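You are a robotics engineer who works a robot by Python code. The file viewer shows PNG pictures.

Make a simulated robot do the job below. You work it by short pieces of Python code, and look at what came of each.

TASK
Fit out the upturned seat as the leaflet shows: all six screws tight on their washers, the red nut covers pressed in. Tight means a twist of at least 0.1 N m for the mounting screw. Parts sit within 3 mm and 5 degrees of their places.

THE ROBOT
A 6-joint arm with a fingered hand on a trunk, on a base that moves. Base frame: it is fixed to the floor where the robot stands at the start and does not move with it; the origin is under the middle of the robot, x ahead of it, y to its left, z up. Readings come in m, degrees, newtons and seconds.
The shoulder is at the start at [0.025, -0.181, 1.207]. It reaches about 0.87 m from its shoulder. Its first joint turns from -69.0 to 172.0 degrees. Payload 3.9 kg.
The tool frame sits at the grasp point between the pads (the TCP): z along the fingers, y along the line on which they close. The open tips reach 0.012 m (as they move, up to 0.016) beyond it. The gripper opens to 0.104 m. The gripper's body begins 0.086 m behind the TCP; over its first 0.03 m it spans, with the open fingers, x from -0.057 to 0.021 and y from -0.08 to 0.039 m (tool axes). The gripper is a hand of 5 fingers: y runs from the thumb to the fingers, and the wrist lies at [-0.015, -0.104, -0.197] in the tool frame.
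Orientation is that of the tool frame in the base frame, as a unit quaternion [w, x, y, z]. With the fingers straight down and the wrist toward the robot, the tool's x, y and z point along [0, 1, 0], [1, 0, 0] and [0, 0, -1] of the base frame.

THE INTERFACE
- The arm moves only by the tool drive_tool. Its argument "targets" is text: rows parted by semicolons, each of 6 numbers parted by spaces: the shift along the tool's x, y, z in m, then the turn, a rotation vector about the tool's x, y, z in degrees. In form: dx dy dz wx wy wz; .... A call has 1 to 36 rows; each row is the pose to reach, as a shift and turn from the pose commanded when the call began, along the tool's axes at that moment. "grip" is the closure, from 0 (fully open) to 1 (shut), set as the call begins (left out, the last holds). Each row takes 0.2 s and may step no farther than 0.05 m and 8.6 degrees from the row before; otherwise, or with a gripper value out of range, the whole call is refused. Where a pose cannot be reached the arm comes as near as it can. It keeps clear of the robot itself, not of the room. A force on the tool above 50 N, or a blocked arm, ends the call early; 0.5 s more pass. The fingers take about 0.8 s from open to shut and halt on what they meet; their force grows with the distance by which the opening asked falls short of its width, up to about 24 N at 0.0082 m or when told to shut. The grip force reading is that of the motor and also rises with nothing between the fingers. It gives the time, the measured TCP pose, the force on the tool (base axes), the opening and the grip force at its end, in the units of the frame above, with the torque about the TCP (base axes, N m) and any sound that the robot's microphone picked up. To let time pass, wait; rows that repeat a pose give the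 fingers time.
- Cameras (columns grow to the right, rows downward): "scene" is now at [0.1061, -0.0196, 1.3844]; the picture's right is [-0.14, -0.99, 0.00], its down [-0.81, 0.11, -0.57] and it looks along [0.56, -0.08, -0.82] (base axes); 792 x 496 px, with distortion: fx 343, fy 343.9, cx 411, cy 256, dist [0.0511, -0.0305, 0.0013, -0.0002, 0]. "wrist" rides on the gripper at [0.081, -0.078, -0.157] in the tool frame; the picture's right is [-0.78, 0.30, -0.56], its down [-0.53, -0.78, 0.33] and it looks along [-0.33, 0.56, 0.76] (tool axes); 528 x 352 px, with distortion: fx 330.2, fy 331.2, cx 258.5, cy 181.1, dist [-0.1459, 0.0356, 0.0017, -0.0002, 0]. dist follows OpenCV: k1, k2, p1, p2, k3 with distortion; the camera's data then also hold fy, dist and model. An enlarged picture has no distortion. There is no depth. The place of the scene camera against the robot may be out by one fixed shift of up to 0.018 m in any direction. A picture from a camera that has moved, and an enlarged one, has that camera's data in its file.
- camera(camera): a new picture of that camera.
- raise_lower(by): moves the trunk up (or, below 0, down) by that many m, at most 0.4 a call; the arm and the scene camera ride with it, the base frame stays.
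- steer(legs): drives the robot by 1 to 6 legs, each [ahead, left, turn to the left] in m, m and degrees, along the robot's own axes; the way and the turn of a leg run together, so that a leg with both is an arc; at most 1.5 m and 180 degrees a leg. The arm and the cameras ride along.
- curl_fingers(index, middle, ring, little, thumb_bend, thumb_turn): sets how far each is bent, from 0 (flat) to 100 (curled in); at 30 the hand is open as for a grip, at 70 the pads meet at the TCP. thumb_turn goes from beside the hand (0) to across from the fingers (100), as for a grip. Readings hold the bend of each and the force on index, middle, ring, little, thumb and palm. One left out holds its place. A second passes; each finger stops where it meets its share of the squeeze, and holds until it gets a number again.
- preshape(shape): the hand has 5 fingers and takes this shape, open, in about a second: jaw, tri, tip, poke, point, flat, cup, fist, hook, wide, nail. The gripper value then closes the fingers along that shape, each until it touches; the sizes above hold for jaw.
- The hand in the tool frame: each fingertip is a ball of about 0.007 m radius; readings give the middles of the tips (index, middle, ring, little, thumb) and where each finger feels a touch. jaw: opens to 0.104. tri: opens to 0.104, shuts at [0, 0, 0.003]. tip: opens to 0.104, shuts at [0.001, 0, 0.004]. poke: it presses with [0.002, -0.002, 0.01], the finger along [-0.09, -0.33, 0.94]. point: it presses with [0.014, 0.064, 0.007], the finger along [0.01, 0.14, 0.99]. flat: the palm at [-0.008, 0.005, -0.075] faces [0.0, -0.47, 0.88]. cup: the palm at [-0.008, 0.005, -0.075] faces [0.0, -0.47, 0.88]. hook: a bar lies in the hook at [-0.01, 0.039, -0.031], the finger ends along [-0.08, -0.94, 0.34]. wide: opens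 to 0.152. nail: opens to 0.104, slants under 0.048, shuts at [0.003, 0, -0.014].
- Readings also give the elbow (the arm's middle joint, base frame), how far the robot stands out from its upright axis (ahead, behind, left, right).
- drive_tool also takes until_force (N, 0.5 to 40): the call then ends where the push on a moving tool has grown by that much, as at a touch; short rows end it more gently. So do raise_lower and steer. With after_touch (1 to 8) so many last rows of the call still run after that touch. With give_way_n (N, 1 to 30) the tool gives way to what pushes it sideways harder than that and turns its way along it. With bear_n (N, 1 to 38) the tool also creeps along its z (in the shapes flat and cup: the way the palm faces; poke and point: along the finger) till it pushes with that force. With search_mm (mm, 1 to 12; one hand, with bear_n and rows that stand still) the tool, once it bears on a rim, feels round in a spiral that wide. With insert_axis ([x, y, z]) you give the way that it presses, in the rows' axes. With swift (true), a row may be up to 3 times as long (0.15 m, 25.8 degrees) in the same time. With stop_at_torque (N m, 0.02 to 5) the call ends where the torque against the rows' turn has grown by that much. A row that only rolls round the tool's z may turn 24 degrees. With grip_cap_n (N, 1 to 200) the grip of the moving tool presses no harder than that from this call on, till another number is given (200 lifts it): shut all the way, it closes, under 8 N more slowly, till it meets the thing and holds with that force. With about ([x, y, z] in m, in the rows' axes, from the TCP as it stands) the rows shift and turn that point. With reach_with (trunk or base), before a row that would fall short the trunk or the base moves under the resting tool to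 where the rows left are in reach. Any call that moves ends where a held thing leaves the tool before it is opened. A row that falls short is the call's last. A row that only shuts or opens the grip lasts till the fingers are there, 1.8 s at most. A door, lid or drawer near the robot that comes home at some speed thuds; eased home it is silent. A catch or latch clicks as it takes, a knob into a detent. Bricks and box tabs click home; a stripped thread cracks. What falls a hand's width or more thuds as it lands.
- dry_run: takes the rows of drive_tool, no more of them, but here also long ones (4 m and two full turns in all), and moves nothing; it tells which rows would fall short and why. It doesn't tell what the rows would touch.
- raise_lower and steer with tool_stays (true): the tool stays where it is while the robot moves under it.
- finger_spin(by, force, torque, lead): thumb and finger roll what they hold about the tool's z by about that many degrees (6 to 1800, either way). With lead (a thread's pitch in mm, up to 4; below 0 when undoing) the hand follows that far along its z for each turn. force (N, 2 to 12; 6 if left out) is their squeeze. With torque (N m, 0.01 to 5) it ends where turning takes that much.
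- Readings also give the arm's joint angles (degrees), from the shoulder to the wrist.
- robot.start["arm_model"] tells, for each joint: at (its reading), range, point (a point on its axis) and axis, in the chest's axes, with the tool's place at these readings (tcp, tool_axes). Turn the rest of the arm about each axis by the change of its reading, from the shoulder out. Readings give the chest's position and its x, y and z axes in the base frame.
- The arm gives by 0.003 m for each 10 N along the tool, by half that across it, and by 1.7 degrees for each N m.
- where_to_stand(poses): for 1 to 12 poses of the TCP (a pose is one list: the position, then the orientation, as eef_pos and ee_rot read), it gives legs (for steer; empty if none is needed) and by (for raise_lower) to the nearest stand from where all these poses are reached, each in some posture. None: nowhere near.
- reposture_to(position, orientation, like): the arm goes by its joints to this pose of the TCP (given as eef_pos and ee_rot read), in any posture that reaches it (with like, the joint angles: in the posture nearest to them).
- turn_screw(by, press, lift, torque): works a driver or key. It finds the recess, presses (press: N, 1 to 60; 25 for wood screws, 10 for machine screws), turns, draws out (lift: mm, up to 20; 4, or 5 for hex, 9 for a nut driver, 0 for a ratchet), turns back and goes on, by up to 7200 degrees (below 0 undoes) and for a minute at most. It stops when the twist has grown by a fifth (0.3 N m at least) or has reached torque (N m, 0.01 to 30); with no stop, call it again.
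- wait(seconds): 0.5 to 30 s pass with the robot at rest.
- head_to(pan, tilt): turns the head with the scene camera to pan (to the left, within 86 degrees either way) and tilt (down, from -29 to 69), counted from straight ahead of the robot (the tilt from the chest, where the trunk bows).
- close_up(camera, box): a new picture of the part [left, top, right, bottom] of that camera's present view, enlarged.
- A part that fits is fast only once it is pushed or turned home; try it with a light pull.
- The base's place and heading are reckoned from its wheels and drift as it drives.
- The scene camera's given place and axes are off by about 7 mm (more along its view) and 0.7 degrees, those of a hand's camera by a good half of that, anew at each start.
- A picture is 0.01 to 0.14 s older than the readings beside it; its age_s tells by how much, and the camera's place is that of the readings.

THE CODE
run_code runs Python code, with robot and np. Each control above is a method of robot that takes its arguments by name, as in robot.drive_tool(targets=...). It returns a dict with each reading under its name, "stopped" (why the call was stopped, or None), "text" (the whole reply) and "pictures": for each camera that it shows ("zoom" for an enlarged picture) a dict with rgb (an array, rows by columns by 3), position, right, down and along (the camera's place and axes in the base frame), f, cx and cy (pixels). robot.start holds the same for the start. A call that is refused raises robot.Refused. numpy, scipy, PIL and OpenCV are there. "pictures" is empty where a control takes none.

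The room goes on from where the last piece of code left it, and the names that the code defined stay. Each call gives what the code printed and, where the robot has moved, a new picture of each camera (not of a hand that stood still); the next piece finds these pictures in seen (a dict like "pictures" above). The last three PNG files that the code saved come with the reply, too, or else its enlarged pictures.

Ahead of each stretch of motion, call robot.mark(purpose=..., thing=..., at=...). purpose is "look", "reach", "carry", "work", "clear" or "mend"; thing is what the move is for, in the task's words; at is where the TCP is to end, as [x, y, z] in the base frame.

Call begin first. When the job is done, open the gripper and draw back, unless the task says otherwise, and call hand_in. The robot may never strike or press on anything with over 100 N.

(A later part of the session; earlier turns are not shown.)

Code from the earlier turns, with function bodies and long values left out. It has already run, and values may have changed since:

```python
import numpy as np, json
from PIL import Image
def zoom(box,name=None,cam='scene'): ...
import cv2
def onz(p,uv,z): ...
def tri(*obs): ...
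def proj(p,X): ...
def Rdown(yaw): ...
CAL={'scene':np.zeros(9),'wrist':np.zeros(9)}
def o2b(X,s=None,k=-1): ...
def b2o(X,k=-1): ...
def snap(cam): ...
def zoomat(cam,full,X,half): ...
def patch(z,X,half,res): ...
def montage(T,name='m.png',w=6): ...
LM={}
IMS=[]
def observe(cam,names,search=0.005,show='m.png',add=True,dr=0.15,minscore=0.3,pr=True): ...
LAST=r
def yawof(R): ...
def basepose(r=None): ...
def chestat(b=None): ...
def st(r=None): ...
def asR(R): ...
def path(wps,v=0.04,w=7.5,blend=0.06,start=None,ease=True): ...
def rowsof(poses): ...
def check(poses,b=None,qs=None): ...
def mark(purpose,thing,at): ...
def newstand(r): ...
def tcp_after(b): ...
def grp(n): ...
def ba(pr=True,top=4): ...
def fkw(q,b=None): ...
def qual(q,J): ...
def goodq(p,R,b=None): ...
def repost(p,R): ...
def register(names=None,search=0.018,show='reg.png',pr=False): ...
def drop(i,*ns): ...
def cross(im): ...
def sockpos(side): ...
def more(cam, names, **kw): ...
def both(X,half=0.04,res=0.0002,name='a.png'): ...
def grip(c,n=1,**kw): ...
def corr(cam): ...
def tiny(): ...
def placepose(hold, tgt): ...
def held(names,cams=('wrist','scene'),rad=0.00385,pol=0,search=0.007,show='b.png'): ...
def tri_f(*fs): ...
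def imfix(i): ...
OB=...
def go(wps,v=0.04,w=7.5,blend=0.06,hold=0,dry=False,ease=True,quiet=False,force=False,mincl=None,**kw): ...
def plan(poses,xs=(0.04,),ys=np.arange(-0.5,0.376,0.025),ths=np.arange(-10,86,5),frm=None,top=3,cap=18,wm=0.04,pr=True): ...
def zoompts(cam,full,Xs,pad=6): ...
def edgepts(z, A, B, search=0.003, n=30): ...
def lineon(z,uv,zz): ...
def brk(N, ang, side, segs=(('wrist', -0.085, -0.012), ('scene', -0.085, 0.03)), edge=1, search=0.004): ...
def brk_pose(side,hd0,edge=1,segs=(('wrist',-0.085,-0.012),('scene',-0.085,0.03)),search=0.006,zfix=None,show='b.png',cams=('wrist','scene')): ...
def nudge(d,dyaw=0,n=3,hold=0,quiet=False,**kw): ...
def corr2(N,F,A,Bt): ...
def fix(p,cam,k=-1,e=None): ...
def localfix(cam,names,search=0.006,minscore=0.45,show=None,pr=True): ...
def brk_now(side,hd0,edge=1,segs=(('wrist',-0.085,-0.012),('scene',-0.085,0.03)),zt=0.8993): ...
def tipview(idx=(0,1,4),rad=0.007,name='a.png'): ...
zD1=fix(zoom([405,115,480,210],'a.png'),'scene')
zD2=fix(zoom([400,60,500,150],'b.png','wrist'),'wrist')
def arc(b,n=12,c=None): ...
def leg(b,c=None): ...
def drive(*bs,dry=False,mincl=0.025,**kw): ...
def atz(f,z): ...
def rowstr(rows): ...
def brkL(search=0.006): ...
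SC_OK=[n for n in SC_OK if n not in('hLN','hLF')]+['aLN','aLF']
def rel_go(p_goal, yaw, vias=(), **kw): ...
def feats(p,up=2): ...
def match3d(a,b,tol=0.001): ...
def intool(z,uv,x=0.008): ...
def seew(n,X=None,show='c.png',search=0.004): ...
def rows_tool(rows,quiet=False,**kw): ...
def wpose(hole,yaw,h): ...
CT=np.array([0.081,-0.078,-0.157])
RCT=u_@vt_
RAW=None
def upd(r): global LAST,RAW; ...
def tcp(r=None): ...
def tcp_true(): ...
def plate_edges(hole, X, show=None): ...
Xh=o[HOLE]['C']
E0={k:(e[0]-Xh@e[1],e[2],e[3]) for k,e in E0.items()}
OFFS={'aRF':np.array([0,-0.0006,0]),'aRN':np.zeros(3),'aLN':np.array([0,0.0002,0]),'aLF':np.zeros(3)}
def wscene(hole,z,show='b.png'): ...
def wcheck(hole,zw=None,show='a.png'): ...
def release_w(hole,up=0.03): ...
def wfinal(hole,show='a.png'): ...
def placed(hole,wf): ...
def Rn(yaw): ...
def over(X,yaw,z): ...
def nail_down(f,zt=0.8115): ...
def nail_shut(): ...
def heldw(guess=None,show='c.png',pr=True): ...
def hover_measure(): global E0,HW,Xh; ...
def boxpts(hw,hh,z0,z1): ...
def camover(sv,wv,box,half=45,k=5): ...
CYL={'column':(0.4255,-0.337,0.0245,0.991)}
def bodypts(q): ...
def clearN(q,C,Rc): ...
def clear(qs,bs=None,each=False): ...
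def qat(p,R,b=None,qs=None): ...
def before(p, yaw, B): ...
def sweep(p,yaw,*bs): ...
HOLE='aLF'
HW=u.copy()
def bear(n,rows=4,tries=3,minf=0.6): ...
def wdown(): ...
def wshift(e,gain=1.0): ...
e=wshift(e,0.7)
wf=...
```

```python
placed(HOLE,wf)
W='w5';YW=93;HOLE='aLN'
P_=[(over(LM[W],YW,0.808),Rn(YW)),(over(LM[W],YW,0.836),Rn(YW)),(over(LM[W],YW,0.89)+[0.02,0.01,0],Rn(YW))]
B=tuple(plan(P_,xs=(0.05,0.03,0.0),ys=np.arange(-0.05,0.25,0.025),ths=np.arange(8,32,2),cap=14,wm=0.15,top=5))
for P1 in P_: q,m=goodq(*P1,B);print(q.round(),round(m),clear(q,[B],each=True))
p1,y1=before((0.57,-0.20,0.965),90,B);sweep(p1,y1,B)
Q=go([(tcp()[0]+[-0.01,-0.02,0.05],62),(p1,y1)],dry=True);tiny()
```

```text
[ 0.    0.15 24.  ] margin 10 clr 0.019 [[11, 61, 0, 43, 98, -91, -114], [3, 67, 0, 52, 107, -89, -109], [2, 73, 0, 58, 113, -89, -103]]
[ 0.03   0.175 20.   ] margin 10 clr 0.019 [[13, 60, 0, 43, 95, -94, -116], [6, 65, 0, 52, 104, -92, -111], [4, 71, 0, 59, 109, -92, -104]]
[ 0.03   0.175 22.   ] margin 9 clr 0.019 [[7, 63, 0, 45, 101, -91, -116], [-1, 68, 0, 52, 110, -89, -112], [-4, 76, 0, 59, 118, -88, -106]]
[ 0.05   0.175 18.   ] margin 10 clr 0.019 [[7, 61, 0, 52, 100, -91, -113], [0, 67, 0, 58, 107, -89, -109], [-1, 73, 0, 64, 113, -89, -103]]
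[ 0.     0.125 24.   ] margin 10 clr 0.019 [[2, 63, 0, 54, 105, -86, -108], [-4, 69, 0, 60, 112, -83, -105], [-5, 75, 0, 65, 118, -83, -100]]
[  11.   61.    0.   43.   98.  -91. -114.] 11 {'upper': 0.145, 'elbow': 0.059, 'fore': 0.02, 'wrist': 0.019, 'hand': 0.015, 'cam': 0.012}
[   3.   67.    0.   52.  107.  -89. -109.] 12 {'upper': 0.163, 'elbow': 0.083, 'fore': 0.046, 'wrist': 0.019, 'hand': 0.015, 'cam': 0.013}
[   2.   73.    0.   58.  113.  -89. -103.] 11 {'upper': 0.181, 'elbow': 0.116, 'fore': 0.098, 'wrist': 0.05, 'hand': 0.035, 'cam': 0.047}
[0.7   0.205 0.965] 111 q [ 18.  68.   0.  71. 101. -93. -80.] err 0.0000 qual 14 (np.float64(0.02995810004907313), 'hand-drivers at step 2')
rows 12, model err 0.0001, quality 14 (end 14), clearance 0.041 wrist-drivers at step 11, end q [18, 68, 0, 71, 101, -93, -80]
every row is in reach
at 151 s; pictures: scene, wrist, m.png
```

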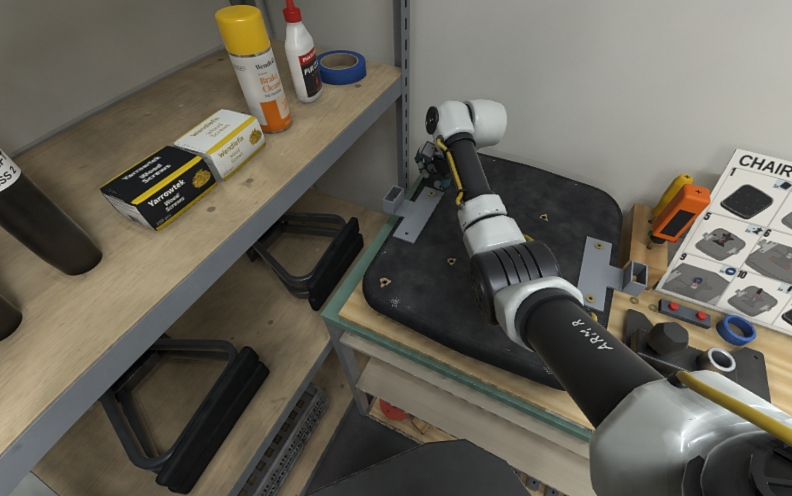

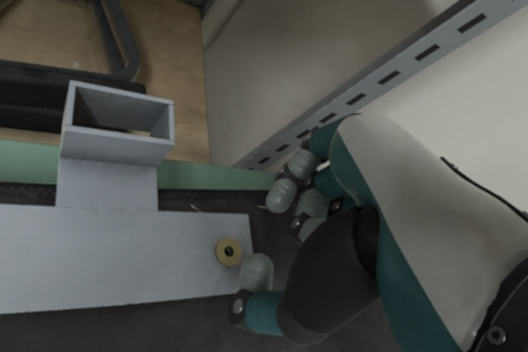

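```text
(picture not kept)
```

```python
p1,y1=before((0.57,-0.08,0.975),82,B);sweep(p1,y1,B)
mark('reach','washer',over(LM[W],YW,0.809))
r=go([(tcp()[0]+[-0.01,-0.02,0.05],62),(p1,y1)],quiet=True)
r=drive(B)
SC_OK.remove('w5')
o=register(show=None);ba(pr=False)
r=go([(over(LM[W],YW,0.92)+[0.04,0.025,0],Rn(YW)),(over(LM[W],YW,0.87)+[0.004,0,0],Rn(YW)),(over(LM[W],YW,0.842),Rn(YW))],v=0.03,blend=0.03,grip=0.745,mincl=0.008);print(r['fingertips'])
print(clear(LAST['joint angles'],each=True))
f=seew(W,show='c.png');z=zoom([540,250,740,380],'a.png')
```

```text
[0.657 0.317 0.975] 103 q [ 13.  65.   0.  94.  95. -81. -53.] err 0.0001 qual 14 (np.float64(0.07742678721012017), 'hand-drivers at step 9')
sweep clearance 0.081 hand-drivers at step 9, base max x 0.043, tcp x max 0.657 end [ 0.569 -0.083  0.974] yaw 82 | base [-0.0026  0.1462 23.7434]
t=156.2 p=[ 0.5681 -0.0903  0.9741] yaw=81.47 tilt=[0.24 0.05] F=[0.1, 1.0, -0.1] T=[0.0, 0.0, 0.01] w=0.0283 gf=0.0 ff=[0.0, 0.1, 0.0, 0.0, 0.0, 0.0] q=[12, 66, 0, 95, 95, -80, -52] cz=1.273 stop=None
   > stops so far: 1
registered on 18/18: shift at base [0.8 0.5] mm, turn 0.46 deg, rms 0.13 mm; out: []
t=159.0 p=[ 0.4868 -0.2969  0.8418] yaw=92.95 tilt=[-0.25  1.38] F=[0.5, -0.7, 0.1] T=[0.01, 0.03, 0.0] w=0.0283 gf=0.0 ff=[0.1, 0.0, 0.1, 0.1, 0.1, 0.0] q=[-4, 70, 0, 58, 113, -85, -106] cz=1.273 stop=None
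   > joints allow a turn about the tool's z of: [20.0, -40.0]
   > stops so far: 1
[[0.0017, 0.0208, -0.0137], [-0.009, -0.0034, -0.0465], [-0.0254, -0.0078, -0.055], [-0.0374, -0.0083, -0.0625], [0.0022, -0.0222, -0.0153]]
{'upper': 0.175, 'elbow': 0.099, 'fore': 0.058, 'wrist': 0.018, 'hand': 0.015, 'cam': 0.016}
washer [ 0.4831 -0.3013  0.8172] r 9.58 s 0.11 hole d [ 1.15 -0.26  0.  ] r 2.86 s 0.05 in tool [ 3.81 -4.8  24.49]
at 159 s; pictures: scene, wrist, c.png, a.png
```

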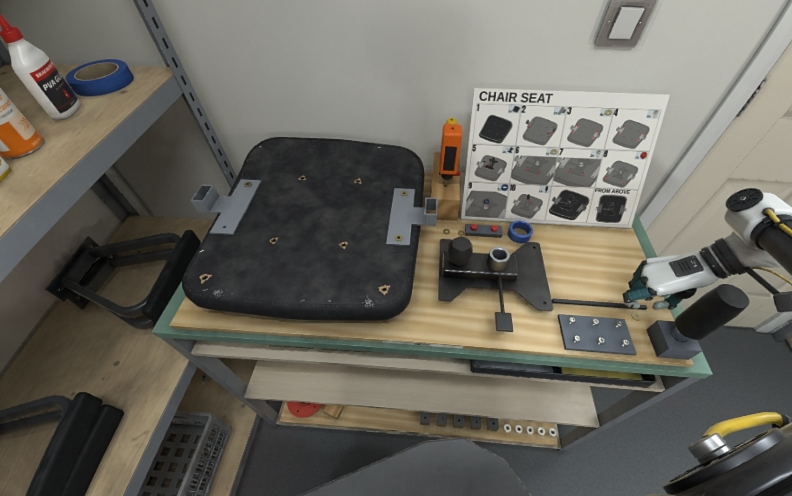

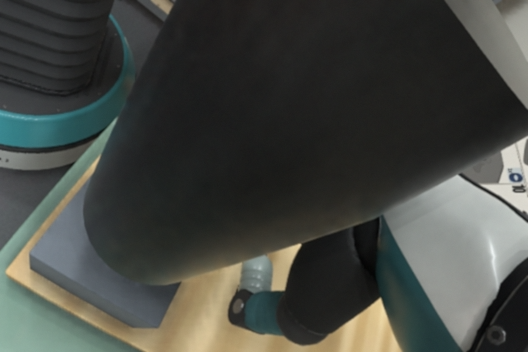

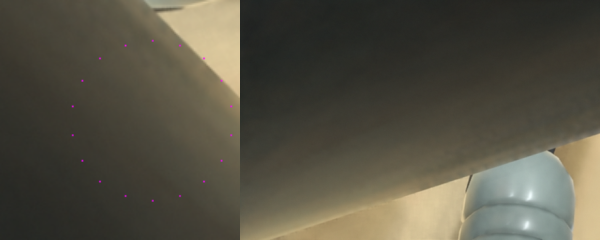

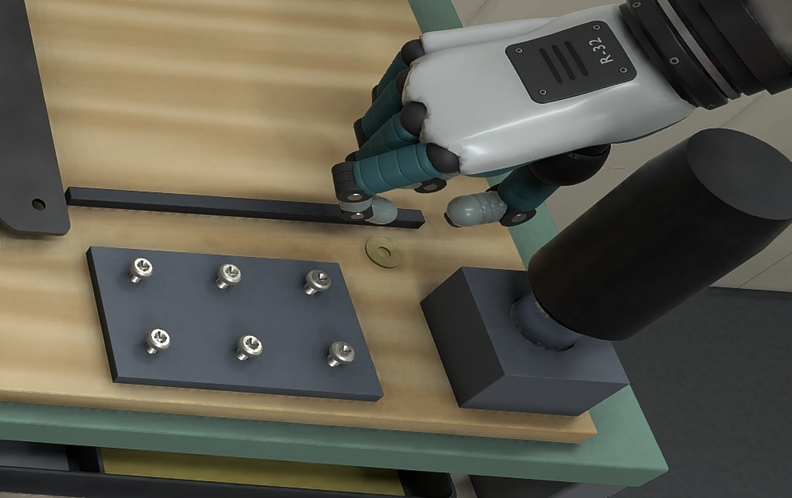

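```python
localfix('scene',['s1','s2','s4','s5','s6','kN','kF','cR','mRN'],0.003,0.6)
o=observe('scene',['w5'],search=0.004,add=False,show=None,dr=0.03);Xw=o['w5']['C']
pa=(tcp()[0]+o2b(LAST['eef_pos']))/2;R=tcp()[1];print(tcp()[0],o2b(LAST['eef_pos']))
goal=Xw-R@np.array([0.0025,-0.0008,-0.008]);goal[2]=0.811;v=R.T@(goal-pa);print(v)
Q=go([(tcp()[0]+R@v,None)],dry=True);print(clear(Q[-1],each=True))
r=rows_tool([v*np.array([a,a,b]) for a,b in[(0.5,0.25),(1,0.6),(1,0.88),(1,1)]],until_force=3)
def tips_scene(X,name='a.png'):
    localfix('scene',['s1','s2','s4','s5','s6','kN','kF','cR','mRN'],0.003,0.6,pr=False)
    z=zoomat('scene',snap('scene'),X,0.02);im=z['rgb'].copy();p,R=tcp();pw=X-R@np.array([0.0025,-0.0008,-0.008]);pw[2]=p[2]
    for i in(0,4):
        C=pw+R@np.array(LAST['fingertips'][i]);d=C-z['position'];d/=np.linalg.norm(d);a=np.cross(d,[0,0,1]);a/=np.linalg.norm(a);b=np.cross(d,a)
        for t in np.linspace(0,2*np.pi,30): u=proj(z,C+0.007*(a*np.cos(t)+b*np.sin(t)))[0];cv2.circle(im,(int(u[0]),int(u[1])),1,(255,0,255),-1)
    u=proj(z,[X,X+[0.01,0,0],X+[0,0.01,0]]).astype(int)
    for k in(1,2): cv2.line(im,tuple(u[0]),tuple(u[k]),(255,255,0),1)
    Image.fromarray(im).save(name)
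tips_scene(Xw)
```

```text
localfix scene ['s1', 's4', 'kN', 'kF', 'cR', 'mRN'] e/sig [-0.1  0.2 -0.3 -0.1 -0.4  0. ] max res 0.5
w5 [ 0.4831 -0.2976  0.8172] d(mm)=[-0.08 -0.14] r=8.97 s=0.58
[ 0.4868 -0.2969  0.8418] [ 0.487  -0.2966  0.8423]
[ 0.0013 -0.0004  0.0311]
rows 2, model err 0.0002, quality 12 (end 12), clearance 0.012 cam-column at step 0, end q [7, 63, 0, 47, 102, -90, -111]
every row is in reach
{'upper': 0.147, 'elbow': 0.062, 'fore': 0.023, 'wrist': 0.02, 'hand': 0.015, 'cam': 0.012}
t=161.3 p=[ 0.4854 -0.2958  0.8108] yaw=92.87 tilt=[-0.26  1.23] F=[0.1, 0.0, 0.6] T=[0.01, 0.02, 0.02] w=0.0283 gf=0.0 ff=[0.1, 0.0, 0.0, 0.0, 0.0, 0.0] q=[2, 65, 0, 52, 106, -87, -109] cz=1.273 stop=None
   > joints allow a turn about the tool's z of: [40.0, -30.0]
   > stops so far: 1
at 161 s; pictures: scene, wrist, a.png
```

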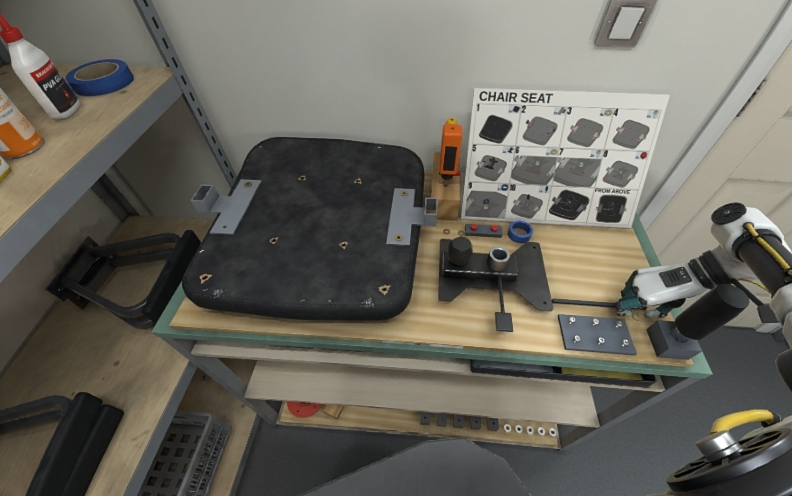

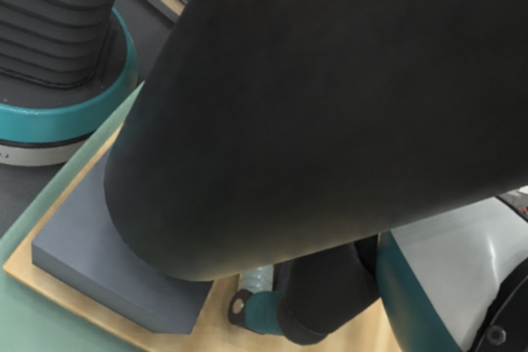

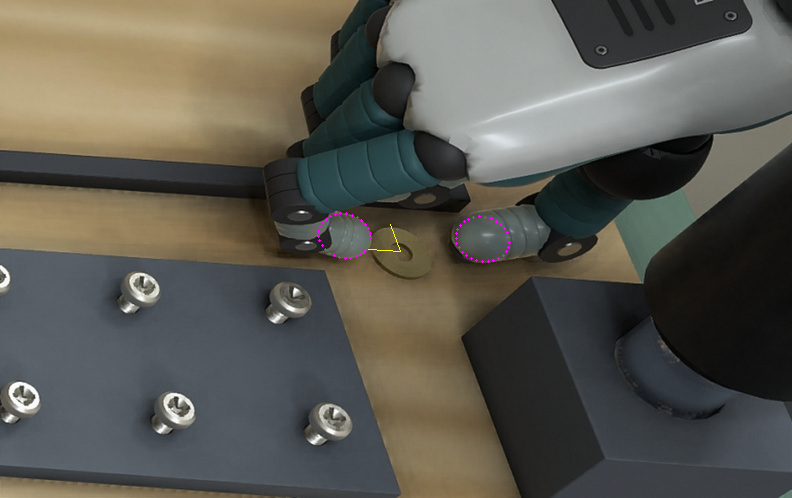

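```python
def nail_shut():
    r=rows_tool([[0,0,0]]*5,grip=1.0,grip_cap_n=5,bear_n=3)
    if 0.006<r['grip_width']<0.015:
        mark('carry','washer',LM[HOLE])
        r=rows_tool([[0,0,-0.004],[0,0,-0.012],[0,0,-0.02],[0,0,-0.028]]);return 0.006<r['grip_width']<0.015
r=bear(3,rows=5)
if min(r['finger forces'][0],r['finger forces'][4])>0.3:
    ok=nail_shut()
z=zoomat('scene',snap('scene'),tcp()[0],0.02);Image.fromarray(z['rgb']).save('a.png')
```

```text
t=162.8 p=[ 0.486  -0.296   0.8071] yaw=92.89 tilt=[-0.14  1.34] F=[0.7, -1.2, 3.5] T=[-0.04, -0.03, 0.03] w=0.0277 gf=0.1 ff=[0.6, 0.1, 0.0, 0.1, 3.5, 0.1] q=[4, 64, 0, 51, 104, -87, -110] cz=1.273 stop=None
   > mean force: [-0.12, -0.12, 0.81]
   > touch: [[0.0063, 0.0165, -0.0066], -, -, -, [0.0002, -0.0229, -0.0079]]
   > joints allow a turn about the tool's z of: [40.0, -20.0]
   > stops so far: 1
t=164.4 p=[ 0.4859 -0.2964  0.8074] yaw=92.86 tilt=[-0.16  1.41] F=[0.0, 0.2, 3.9] T=[0.01, 0.02, -0.02] w=0.0113 gf=4.9 ff=[8.2, 0.1, 0.0, 0.1, 6.7, 0.0] q=[4, 64, 0, 51, 104, -88, -110] cz=1.273 stop=None
   > mean force: [0.23, -0.09, 3.71]
   > touch: [[0.0027, 0.0083, -0.0067], -, -, -, [-0.0004, -0.0106, -0.008]]
   > joints allow a turn about the tool's z of: [40.0, -20.0]
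   > stops so far: 1
t=165.8 p=[ 0.4839 -0.297   0.834 ] yaw=92.83 tilt=[-0.2   1.27] F=[0.3, -0.2, -0.8] T=[-0.03, 0.0, -0.05] w=0.0105 gf=3.2 ff=[3.7, 0.0, 0.0, 0.0, 3.7, 0.0] q=[-4, 70, 0, 58, 113, -84, -107] cz=1.273 stop=None
   > touch: [[0.0005, 0.0062, -0.0071], -, -, -, [0.0003, -0.0106, -0.0069]]
   > joints allow a turn about the tool's z of: [30.0, -40.0]
   > stops so far: 1
at 166 s; pictures: scene, wrist, a.png
```

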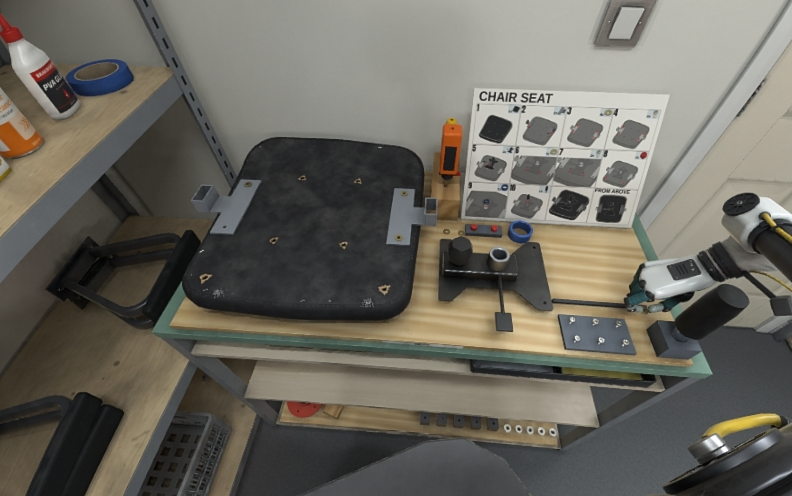

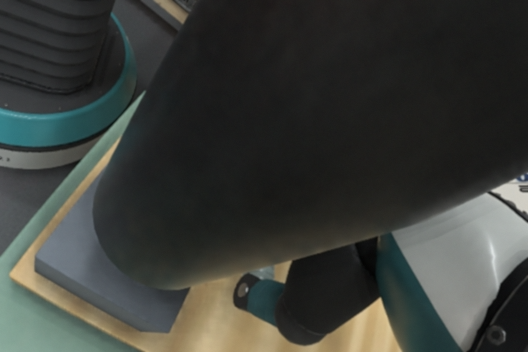

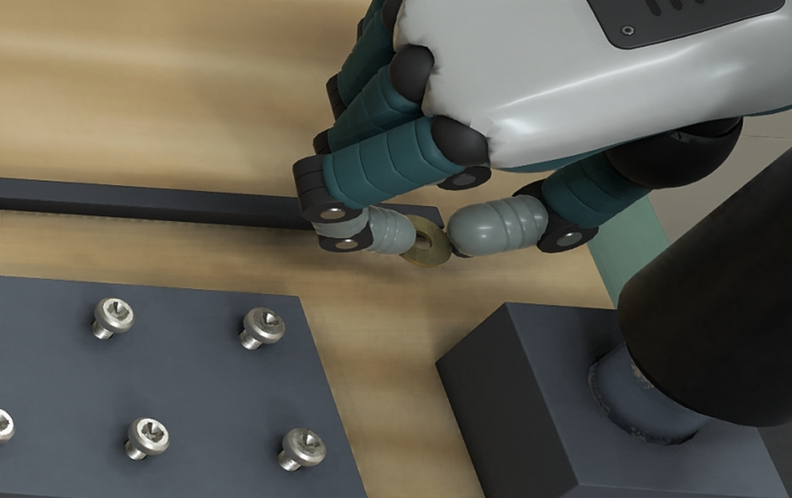

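```python
YP=60;HW=np.array([0.0028,-0.002,-0.0083])
B=tuple(plan([(wpose(HOLE,YP,0),YP),(wpose(HOLE,YP,0.06),YP)],xs=(0.0,0.04),ys=np.arange(0.1,0.38,0.025),ths=np.arange(30,80,5),cap=20))
p=tcp()[0]
r=go([(p+[0.006,0.002,0.04],None),(p+[0.05,0.03,0.10],91),(np.array([0.57,-0.10,0.975]),83)],v=0.035,blend=0.03,mincl=0.008,quiet=True)
r=drive(B)
o=register(show=None);ba(pr=False)
r=go([(wpose(HOLE,YP,0.075)+[0,-0.05,0],YP),(wpose(HOLE,YP,0.032),YP)],mincl=0.01)
hover_measure()
```

```text
[ 0.   0.3 50. ] margin 21 clr 0.060 [[31, 9, 0, 83, 15, -77, -11], [35, 10, 0, 88, 16, -86, -9]]
[ 0.     0.225 55.   ] margin 20 clr 0.074 [[38, 8, 0, 72, 11, -72, -7], [41, 8, 0, 78, 11, -81, -6]]
[ 0.    0.35 45.  ] margin 20 clr 0.058 [[29, 8, 0, 87, 17, -79, -14], [33, 9, 0, 92, 18, -88, -12]]
sweep clearance 0.097 hand-drivers at step 10, base max x 0.008, tcp x max 0.627 end [0.622 0.329 0.976] yaw 109 | base [ 0.0007  0.3052 51.4075]
t=170.3 p=[0.6212 0.3466 0.9762] yaw=110.41 tilt=[ 0.2  -0.14] F=[0.4, 1.0, 0.0] T=[-0.06, -0.01, 0.01] w=0.0105 gf=3.2 ff=[3.5, 0.1, 0.1, 0.0, 3.7, 0.0] q=[12, 68, 0, 93, 98, -80, -55] cz=1.272 stop=None
   > touch: [[0.0015, 0.0071, -0.0066], -, -, -, [0.0, -0.0105, -0.0064]]
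   > stops so far: 1
registered on 11/11: shift at base [-1.1  0.7] mm, turn -0.72 deg, rms 0.14 mm; out: []
t=172.6 p=[0.5942 0.581  0.9267] yaw=59.91 tilt=[-0.05  0.33] F=[-0.2, -0.7, -0.7] T=[0.02, -0.03, 0.0] w=0.0098 gf=5.2 ff=[4.8, 0.1, 0.0, 0.0, 4.9, 0.0] q=[32, 11, 0, 89, 17, -82, -8] cz=1.272 stop=None
   > touch: [[0.002, 0.0066, -0.0075], -, -, -, [0.0004, -0.0101, -0.0066]]
   > joints allow a turn about the tool's z of: [130.0, -80.0]
   > stops so far: 1
held washer rim [ 2.87 -1.46 -8.3 ] r 9.36 s 0.46 hole [ 2.61 -0.84 -8.3 ] r 3.35 s 0.61
aLN [0.5934 0.5828 0.8993] d(mm)=[2.96 0.97] r=3.74 s=0.96
{'end': (18.56, 40, 0.07), 'left': (24.96, 30, 0.06), 'right': (25.12, 13, 0.06)}
at 173 s; pictures: scene, wrist, c.png, b.png, a.png
```

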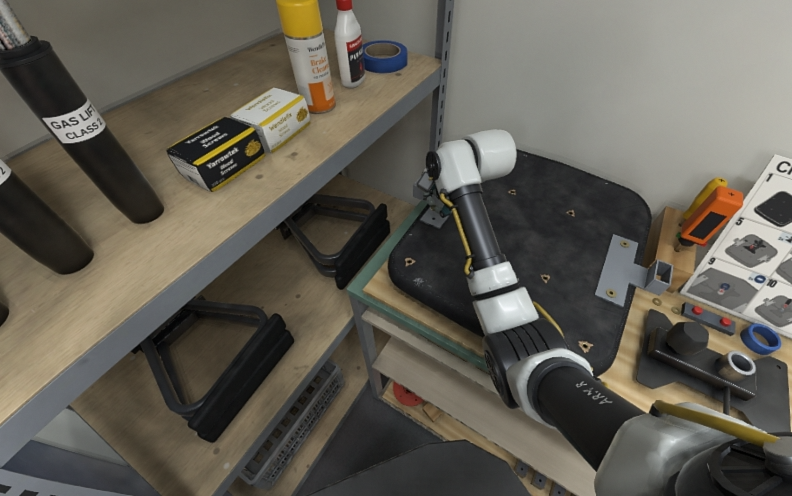

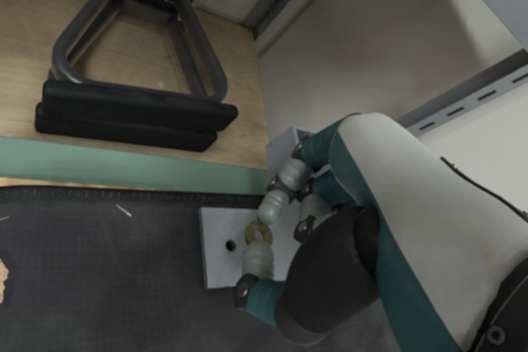

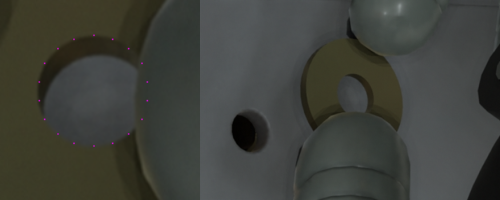

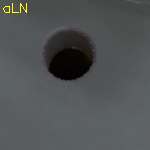

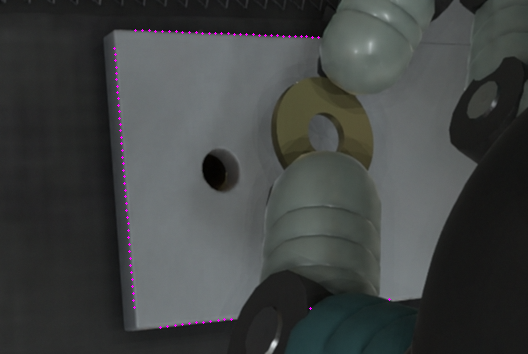

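```python
def wdown():
    c=CT+RCT@CAL['wrist'][3:6];H=c+(HW-c)*(-0.009-c[2])/(HW[2]-c[2]);X=Xh.copy()
    if 'left' in E0 and 'right' in E0:
        k=0.04955/(E0['left'][0]+E0['right'][0]);cw=fix(RAW,'wrist')['position'];X=cw+(Xh-cw)*(1+(k-1)*0.8);print('scale',k)
    p,R=tcp_true();wn=p+R@H;d=X+OFFS[HOLE]+[0,0,0.0018+0.001]-wn;v=R.T@d;print('move',(d*1000).round(1))
    r=rows_tool([v*np.array([a,a,b]) for a,b in[(0.4,0.2),(0.8,0.5),(1,0.78),(1,0.94),(1,1)]],until_force=2,quiet=True)
    return bear(1.5)
r=wdown()
k=0.04955/(E0['left'][0]+E0['right'][0]);E0={n:(e[0]*k,e[1],e[2]) for n,e in E0.items()}
e=wcheck(HOLE,LM[HOLE][2]+0.002);wscene(HOLE,LM[HOLE][2]+0.002)
```

```text
scale 0.9894324246953188
move [  1.4   1.4 -32. ]
t=175.5 p=[0.5948 0.5833 0.892 ] yaw=59.91 tilt=[0.   0.38] F=[0.0, -1.1, 2.0] T=[0.05, 0.01, -0.03] w=0.0099 gf=5.1 ff=[5.7, 0.0, 0.1, 0.0, 5.3, 0.0] q=[30, 10, 0, 85, 16, -77, -10] cz=1.272 stop=None
   > mean force: [0.13, 0.52, 0.9]
   > touch: [[0.0011, 0.0076, -0.0065], -, -, -, [-0.0004, -0.01, -0.0071]]
   > joints allow a turn about the tool's z of: [120.0, -70.0]
   > stops so far: 1
{'end': (1.12, 34), 'left': (-0.41, 20)}
held washer rim [ 2.61 -1.23 -8.3 ] r 9.24 s 0.31 hole [ 2.55 -0.82 -8.3 ] r 3.37 s 0.60
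washer in tool at that height [ 3.08 -1.36 -9.32]
washer - target (mm) [-0.83  1.04  2.  ]
scene: hole [ 2.11 -2.6   0.  ] s 0.23 rim [-1.04  1.15  0.  ] s 0.24
at 176 s; pictures: scene, wrist, a.png, c.png, b.png
```

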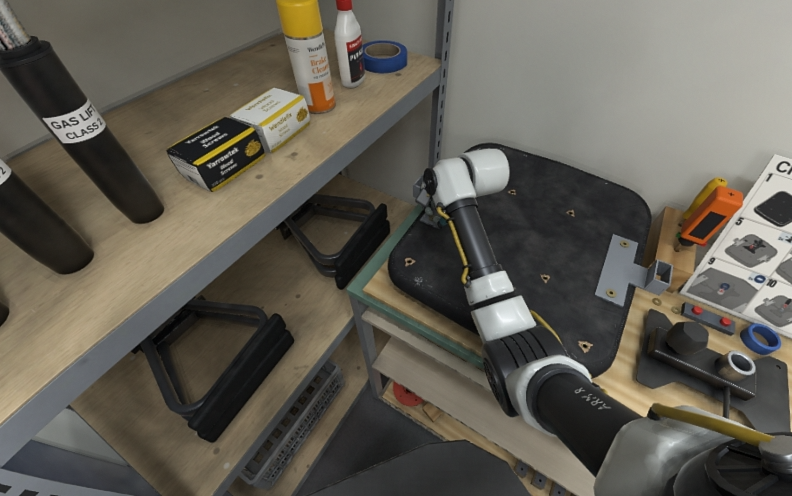

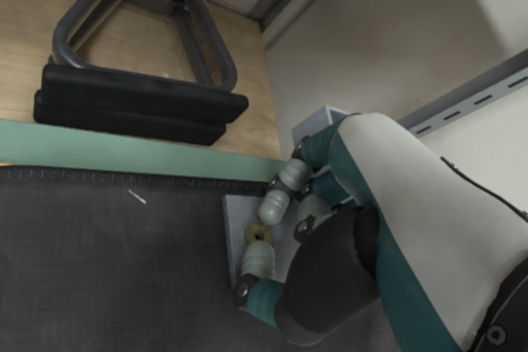

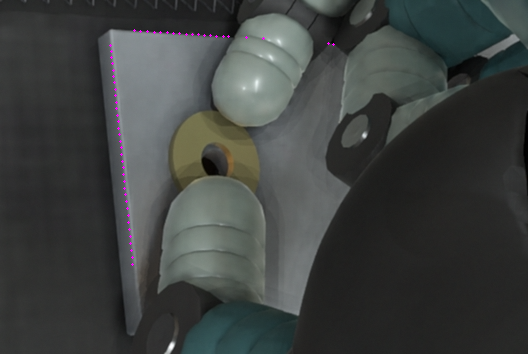

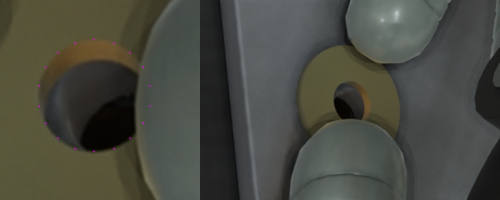

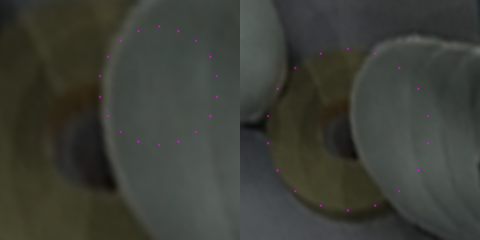

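```python
e=wshift(e,1.25)
if np.linalg.norm(e[:2])<0.0006: wf=release_w(HOLE)
```

```text
{'end': (0.68, 36), 'left': (0.13, 20)}
held washer rim [ 2.6  -1.24 -8.3 ] r 9.28 s 0.32 hole [ 2.59 -0.79 -8.3 ] r 3.39 s 0.63
washer in tool at that height [ 2.79 -1.   -8.69]
washer - target (mm) [-0.23  0.05  2.  ]
t=178.0 p=[0.5953 0.5825 0.8914] yaw=59.95 tilt=[0.03 0.32] F=[0.3, -0.3, -0.1] T=[-0.01, 0.01, 0.01] w=0.0270 gf=0.1 ff=[0.0, 0.0, 0.0, 0.0, 0.1, 0.1] q=[30, 10, 0, 85, 16, -77, -10] cz=1.272 stop=None
   > mean force: [-0.05, 0.15, 1.62]
   > joints allow a turn about the tool's z of: [120.0, -70.0]
   > stops so far: 1
t=179.0 p=[0.5957 0.5817 0.9219] yaw=59.93 tilt=[0.08 0.41] F=[-0.5, 1.1, 0.1] T=[0.0, 0.01, 0.01] w=0.0265 gf=0.0 ff=[0.0, 0.0, 0.1, 0.0, 0.0, 0.0] q=[32, 11, 0, 88, 16, -81, -9] cz=1.272 stop=None
   > joints allow a turn about the tool's z of: [130.0, -80.0]
   > stops so far: 1
wrist washer - target: hole [-0.29  0.12] s 0.96 rim [-0.38  0.09] s 0.71
scene washer - target: hole [-0.52  0.07] s 0.93 rim [-0.57  0.06] s 0.68
at 179 s; pictures: scene, wrist, c.png, a.png
```

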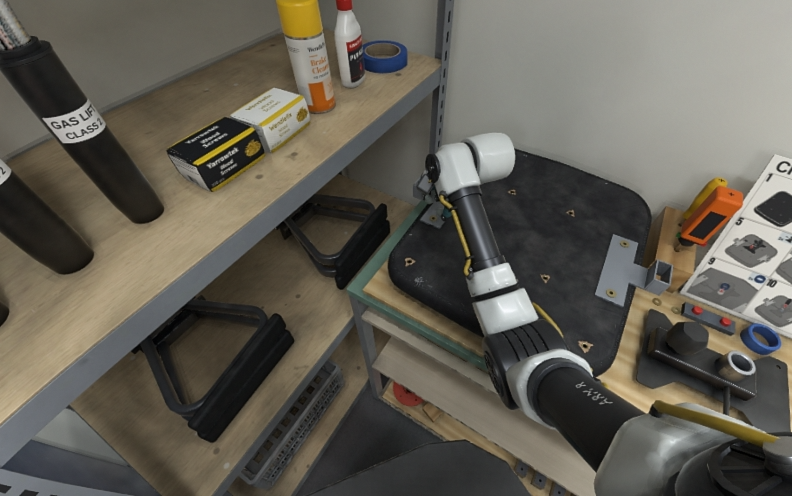

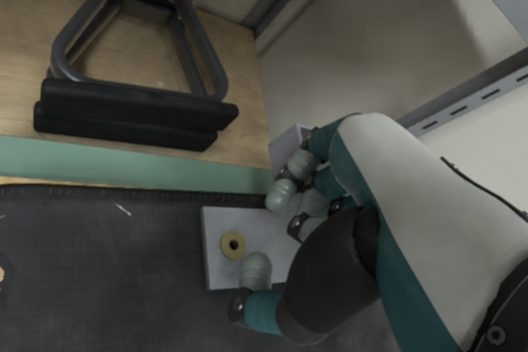

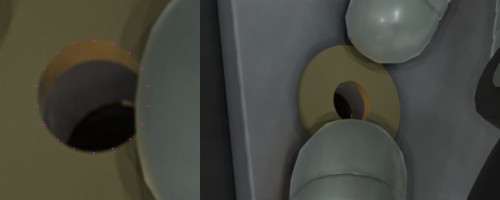

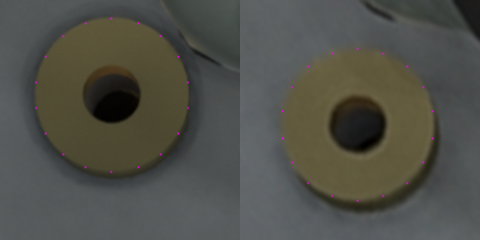

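```python
placed(HOLE,wf)
def refix(z,cam,k): return fix(z['raw'],cam,k)
kD=[im['k'] for im in IMS][19]
a=refix(zD1,'scene',kD);b=imfix(25)
print('orange',tri((a,(375,117)),(b,(365,77))),'yellow',tri((a,(376,65)),(b,(391,102))))
DT=tri((a,(375,117)),(refix(zD2,'wrist',kD),(318,162)))[0];print(DT)
for uv in[(323,150),(426,155),(326,96),(424,98)]: print(onz(a,uv,DT[2]-0.003))
localfix('scene',['mRF','mLF','mRN','vRN','vRF','cR','cL'],0.003,0.6)
z=fix(zoom([660,165,760,265],'a.png'),'scene')
OBD=OB.pop('drivers')
for y in(-90,0,90,45,-45):
    print(y,end=' ');plan([(np.r_[DT[:2],0.978],y),(np.r_[DT[:2],1.08],y)],xs=(0.05,),ys=np.arange(-0.3,0.38,0.025),ths=np.arange(0,80,5),cap=18,wm=0.08,top=2)
OB['drivers']=OBD
```

```text
orange (array([0.7847, 0.1004, 1.0411]), [2.597127536489798e-05, 2.5971275365099757e-05]) yellow (array([0.87  , 0.0987, 1.013 ]), [0.000513265669982284, 0.0005132656699822242])
[0.7843 0.1004 1.0412]
[0.765  0.1204 1.0382]
[0.7645 0.08   1.0382]
[0.8028 0.1202 1.0382]
[0.8042 0.0805 1.0382]
localfix scene ['mRF', 'mRN', 'vRN', 'vRF', 'cR'] e/sig [ 0.6  0.1  1.7 -0.9  0.6  0.3] max res 0.6
-90 [ 0.05   0.375 30.   ] margin 10 clr 0.127 [[62, 28, 0, 29, -24, -95, 93], [69, 29, 0, 34, -28, -105, 86]]
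[ 0.05  0.35 30.  ] margin 9 clr 0.127 [[62, 25, 0, 29, -25, -97, 95], [70, 26, 0, 34, -29, -106, 87]]
0 [ 0.05  0.25 35.  ] margin 20 clr 0.104 [[26, 42, 0, 86, 22, -80, 30], [37, 45, 0, 89, 25, -93, 27]]
[ 0.05   0.225 35.   ] margin 20 clr 0.098 [[29, 38, 0, 85, 18, -82, 29], [40, 40, 0, 88, 20, -95, 26]]
90 [ 0.05   0.025 55.   ] margin 17 clr 0.060 [[37, 54, 0, 64, 74, -86, -53], [47, 56, 0, 67, 73, -97, -47]]
[ 0.05 -0.05 60.  ] margin 18 clr 0.060 [[39, 52, 0, 62, 70, -85, -50], [49, 54, 0, 66, 68, -96, -43]]
45 [ 0.05  0.25 35.  ] margin 19 clr 0.106 [[30, 51, 0, 76, 60, -75, -21], [41, 54, 0, 79, 60, -88, -17]]
[ 0.05   0.225 35.   ] margin 20 clr 0.106 [[32, 47, 0, 77, 55, -77, -20], [43, 50, 0, 80, 56, -89, -16]]
-45 [ 0.05   0.375 25.   ] margin 19 clr 0.116 [[44, 28, 0, 62, -9, -86, 53], [54, 29, 0, 65, -10, -96, 46]]
[ 0.05  0.35 25.  ] margin 18 clr 0.113 [[45, 25, 0, 62, -12, -87, 54], [55, 26, 0, 65, -13, -97, 47]]
at 179 s; pictures: a.png
```

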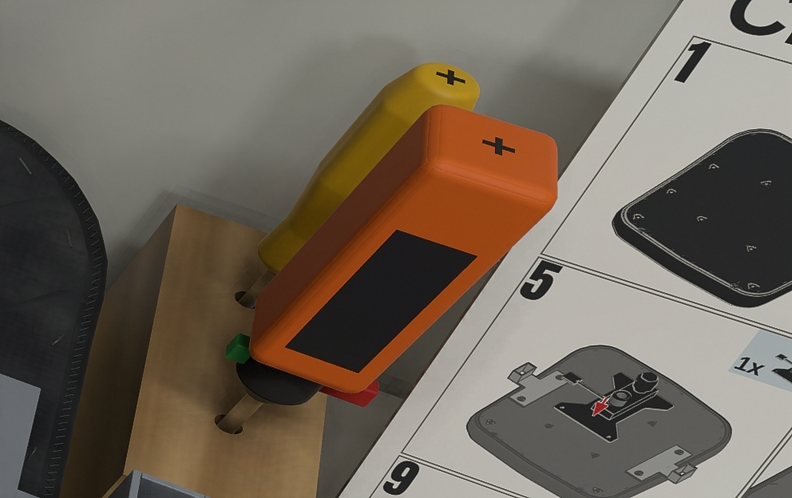

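```python
OB.pop('drivers');OB['driver']=((0.763,0.079,0.8),(0.806,0.122,1.042));CYL['yellow']=(0.87,0.099,0.017,1.014);OB['block']=((0.73,0.065,0.8),(0.92,0.137,0.885))
DOFF=0.0045
def drvpose(z,yaw=0): return np.r_[DT[:2]-(Rdown(yaw)@np.array([DOFF,0,0]))[:2],z]
mark('reach','electric driver',drvpose(0.986))
B=(0.045,0.24,35)
p1,y1=before((0.68,0.16,1.07),5,B);sweep(p1,y1,B)
r=go([(tcp()[0]+[0,-0.01,0.05],55),(p1,y1)],quiet=True)
r=upd(robot.preshape(shape='tri'))
r=drive(B)
o=register(show=None);ba(pr=False)
r=go([(drvpose(1.075)+[-0.03,0.015,0],0),(drvpose(1.062),0)],grip=0.36,mincl=0.008);print(r['fingertips'])
X=DT-[0,0,0.0];_=both(X,0.04)
z=zoom([90,190,290,330],'b.png','wrist')
```

```text
[0.633 0.401 1.07 ] 21 q [  25.   41.    0.  115.   24. -104.   38.] err 0.0002 qual 11 (np.float64(0.09425572894953613), 'elbow-seat at step 1')
sweep clearance 0.088 elbow-seat at step 2, base max x 0.045, tcp x max 0.681 end [0.681 0.16  1.071] yaw 5 | base [ 0.0467  0.2425 34.5921]
t=184.3 p=[0.6816 0.1595 1.0706] yaw=4.93 tilt=[-0.01 -0.07] F=[-0.2, -0.4, 0.3] T=[0.01, 0.04, 0.0] w=0.1022 gf=0.0 ff=[0.1, 0.1, 0.0, 0.1, 0.1, 0.0] q=[27, 39, 0, 115, 22, -106, 36] cz=1.273 stop=None
   > stops so far: 1
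registered on 10/11: shift at base [-0.7 -0.2] mm, turn 0.47 deg, rms 0.14 mm; out: [('s3', [3.5, 21.2])]
t=185.7 p=[0.7859 0.0949 1.0606] yaw=0.05 tilt=[-0.23  0.05] F=[0.2, -0.1, -0.4] T=[-0.01, 0.01, 0.02] w=0.0662 gf=0.0 ff=[0.1, 0.1, 0.0, 0.1, 0.1, 0.1] q=[36, 43, 0, 89, 22, -92, 28] cz=1.272 stop=None
   > joints allow a turn about the tool's z of: [100.0, -80.0]
   > stops so far: 1
[[0.0092, 0.0402, 0.0043], [-0.0092, 0.0399, 0.0034], [-0.0252, -0.0072, -0.0548], [-0.0367, -0.0086, -0.061], [0.0, -0.0411, 0.0025]]
at 186 s; pictures: scene, wrist, a.png, b.png
```

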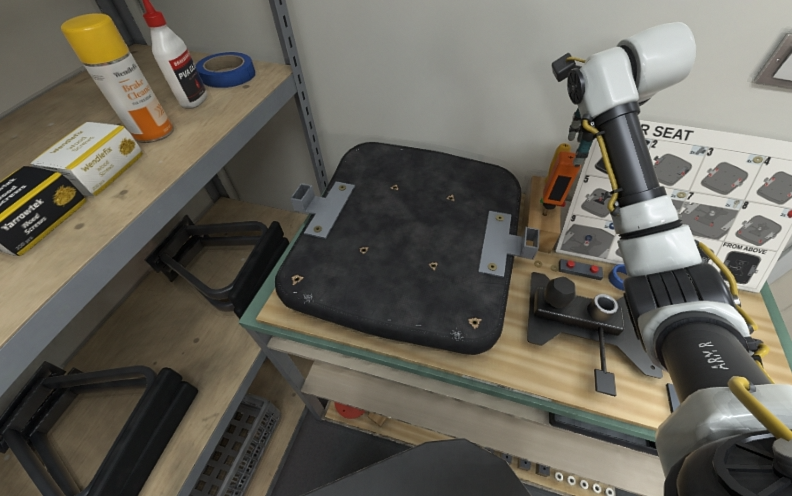

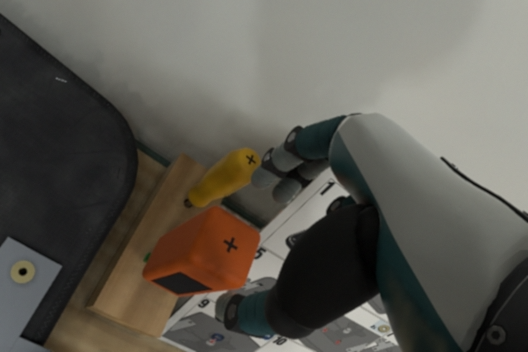

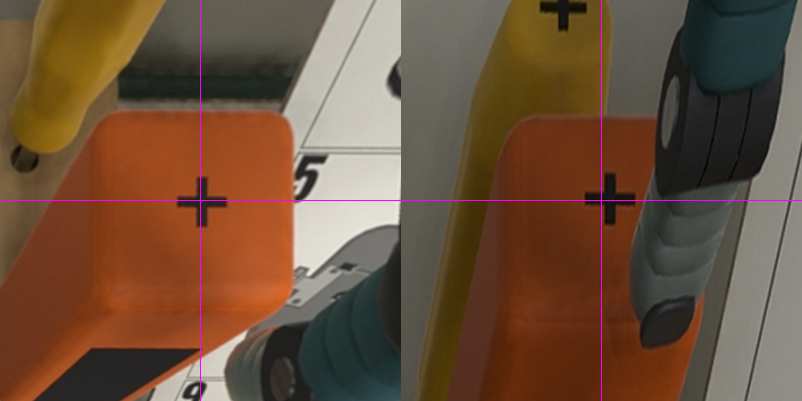

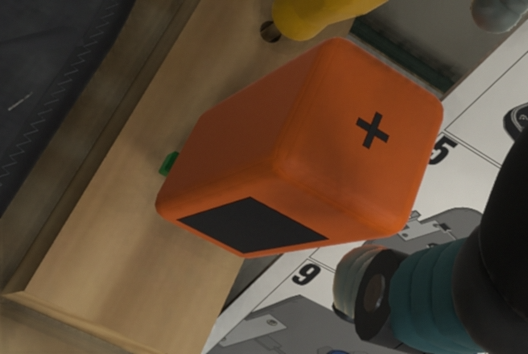

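```python
DOFF=0.0038
g=drvpose(0.988)+[-0.0003,-0.0003,0]
r=go([(np.r_[g[:2],1.045],0),(g,0)],v=0.012,blend=0.005,until_force=1.5,force=True)
print(r['fingertips'])
z=zoom([130,130,370,330],'b.png','wrist');zs_=zoomat('scene',snap('scene'),np.r_[DT[:2],0.99],0.06);Image.fromarray(zs_['rgb']).save('a.png')
```

```text
t=189.1 p=[0.7828 0.0966 0.99  ] yaw=0.05 tilt=[0.3  0.07] F=[-0.1, 0.6, 0.0] T=[0.0, -0.02, 0.0] w=0.0663 gf=0.0 ff=[0.1, 0.0, 0.1, 0.0, 0.0, 0.1] q=[27, 42, 0, 88, 21, -83, 30] cz=1.272 stop=None
   > joints allow a turn about the tool's z of: [100.0, -80.0]
   > stops so far: 1
[[0.0092, 0.0402, 0.0043], [-0.0092, 0.0399, 0.0034], [-0.0252, -0.0072, -0.0548], [-0.0367, -0.0086, -0.061], [0.0, -0.0411, 0.0025]]
at 189 s; pictures: scene, wrist, b.png, a.png
```

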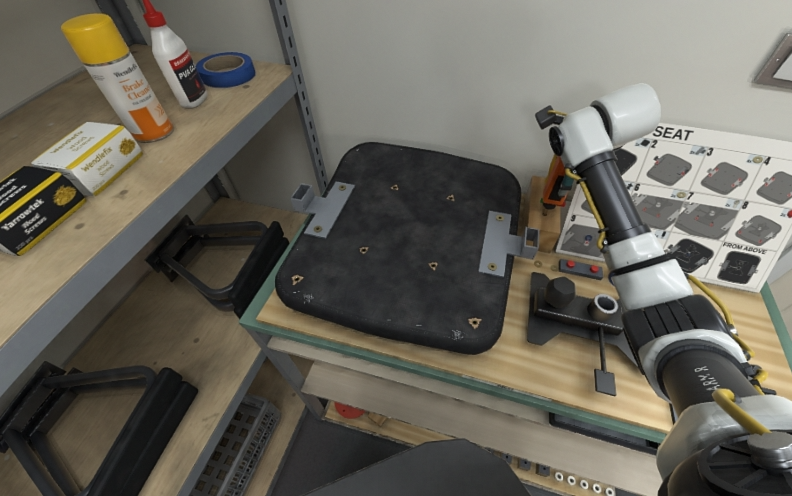

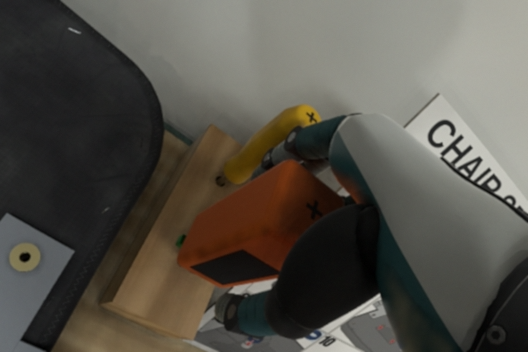

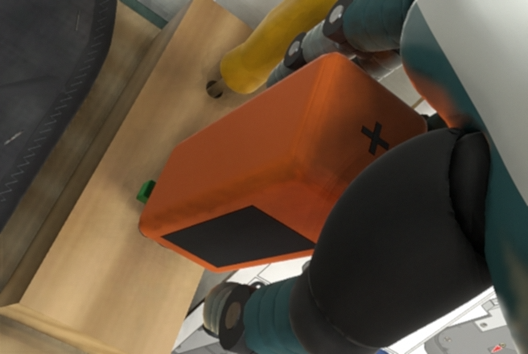

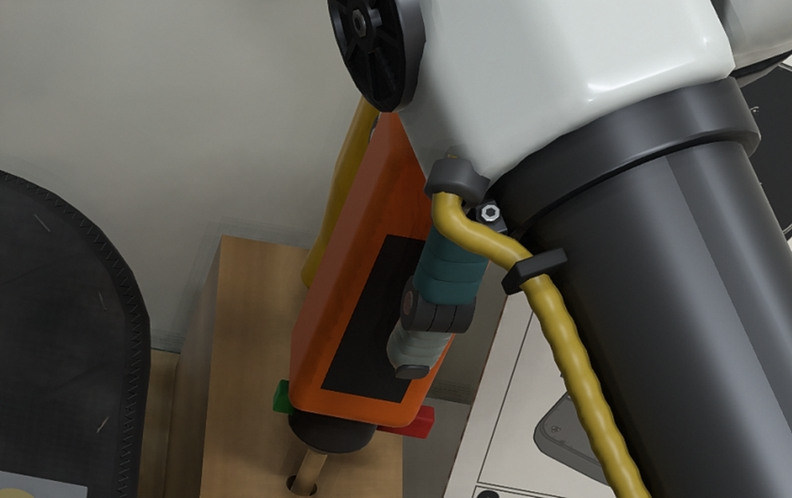

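```python
r=grip(1.0,grip_cap_n=200)
GP,GR=tcp();print(GP,o2b(LAST['eef_pos']))
OBD=OB.pop('driver')
mark('carry','electric driver',GP+[0,0,0.08])
if r['grip_force']>15:
    r=go([(GP+[0,0,0.075],None)],v=0.012,hold=2,force=True,until_force=12)
z=zoom([100,190,260,330],'b.png','wrist');zs_=zoomat('scene',snap('scene'),np.r_[DT[:2],0.95],0.06);Image.fromarray(zs_['rgb']).save('a.png')
```

```text
t=191.2 p=[0.7827 0.0966 0.9896] yaw=0.05 tilt=[0.25 0.04] F=[-0.7, 0.4, -0.4] T=[0.0, 0.0, -0.01] w=0.0340 gf=23.8 ff=[11.4, 11.4, 0.0, 0.1, 22.9, 0.1] q=[27, 42, 0, 88, 21, -83, 30] cz=1.272 stop=None
   > mean force: [0.18, -0.09, 0.11]
   > touch: [[0.0094, 0.0204, 0.0039], [-0.0087, 0.0196, 0.0039], -, -, [-0.0005, -0.0221, 0.0026]]
   > joints allow a turn about the tool's z of: [100.0, -80.0]
   > stops so far: 1
   tips [[0.0092, 0.0254, 0.004], [-0.0074, 0.0249, 0.0025], [-0.0242, -0.0067, -0.0606], [-0.0371, -0.0076, -0.067], [-0.0007, -0.0257, 0.0026]]
[0.7827 0.0966 0.9896] [0.7832 0.0972 0.9898]
t=194.7 p=[0.7853 0.0984 1.0662] yaw=-0.02 tilt=[0.3  0.08] F=[-0.1, 0.0, -3.6] T=[-0.03, 0.0, -0.01] w=0.0338 gf=24.7 ff=[11.2, 11.3, 0.0, 0.0, 22.5, 0.1] q=[36, 43, 0, 90, 22, -93, 28] cz=1.273 stop=None
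   > mean force: [0.4, 0.38, -3.12]
   > touch: [[0.0087, 0.0201, 0.0046], [-0.0082, 0.0203, 0.0038], -, -, [-0.0003, -0.0218, 0.0023]]
   > joints allow a turn about the tool's z of: [100.0, -90.0]
   > stops so far: 1
at 195 s; pictures: scene, wrist, b.png, a.png
```

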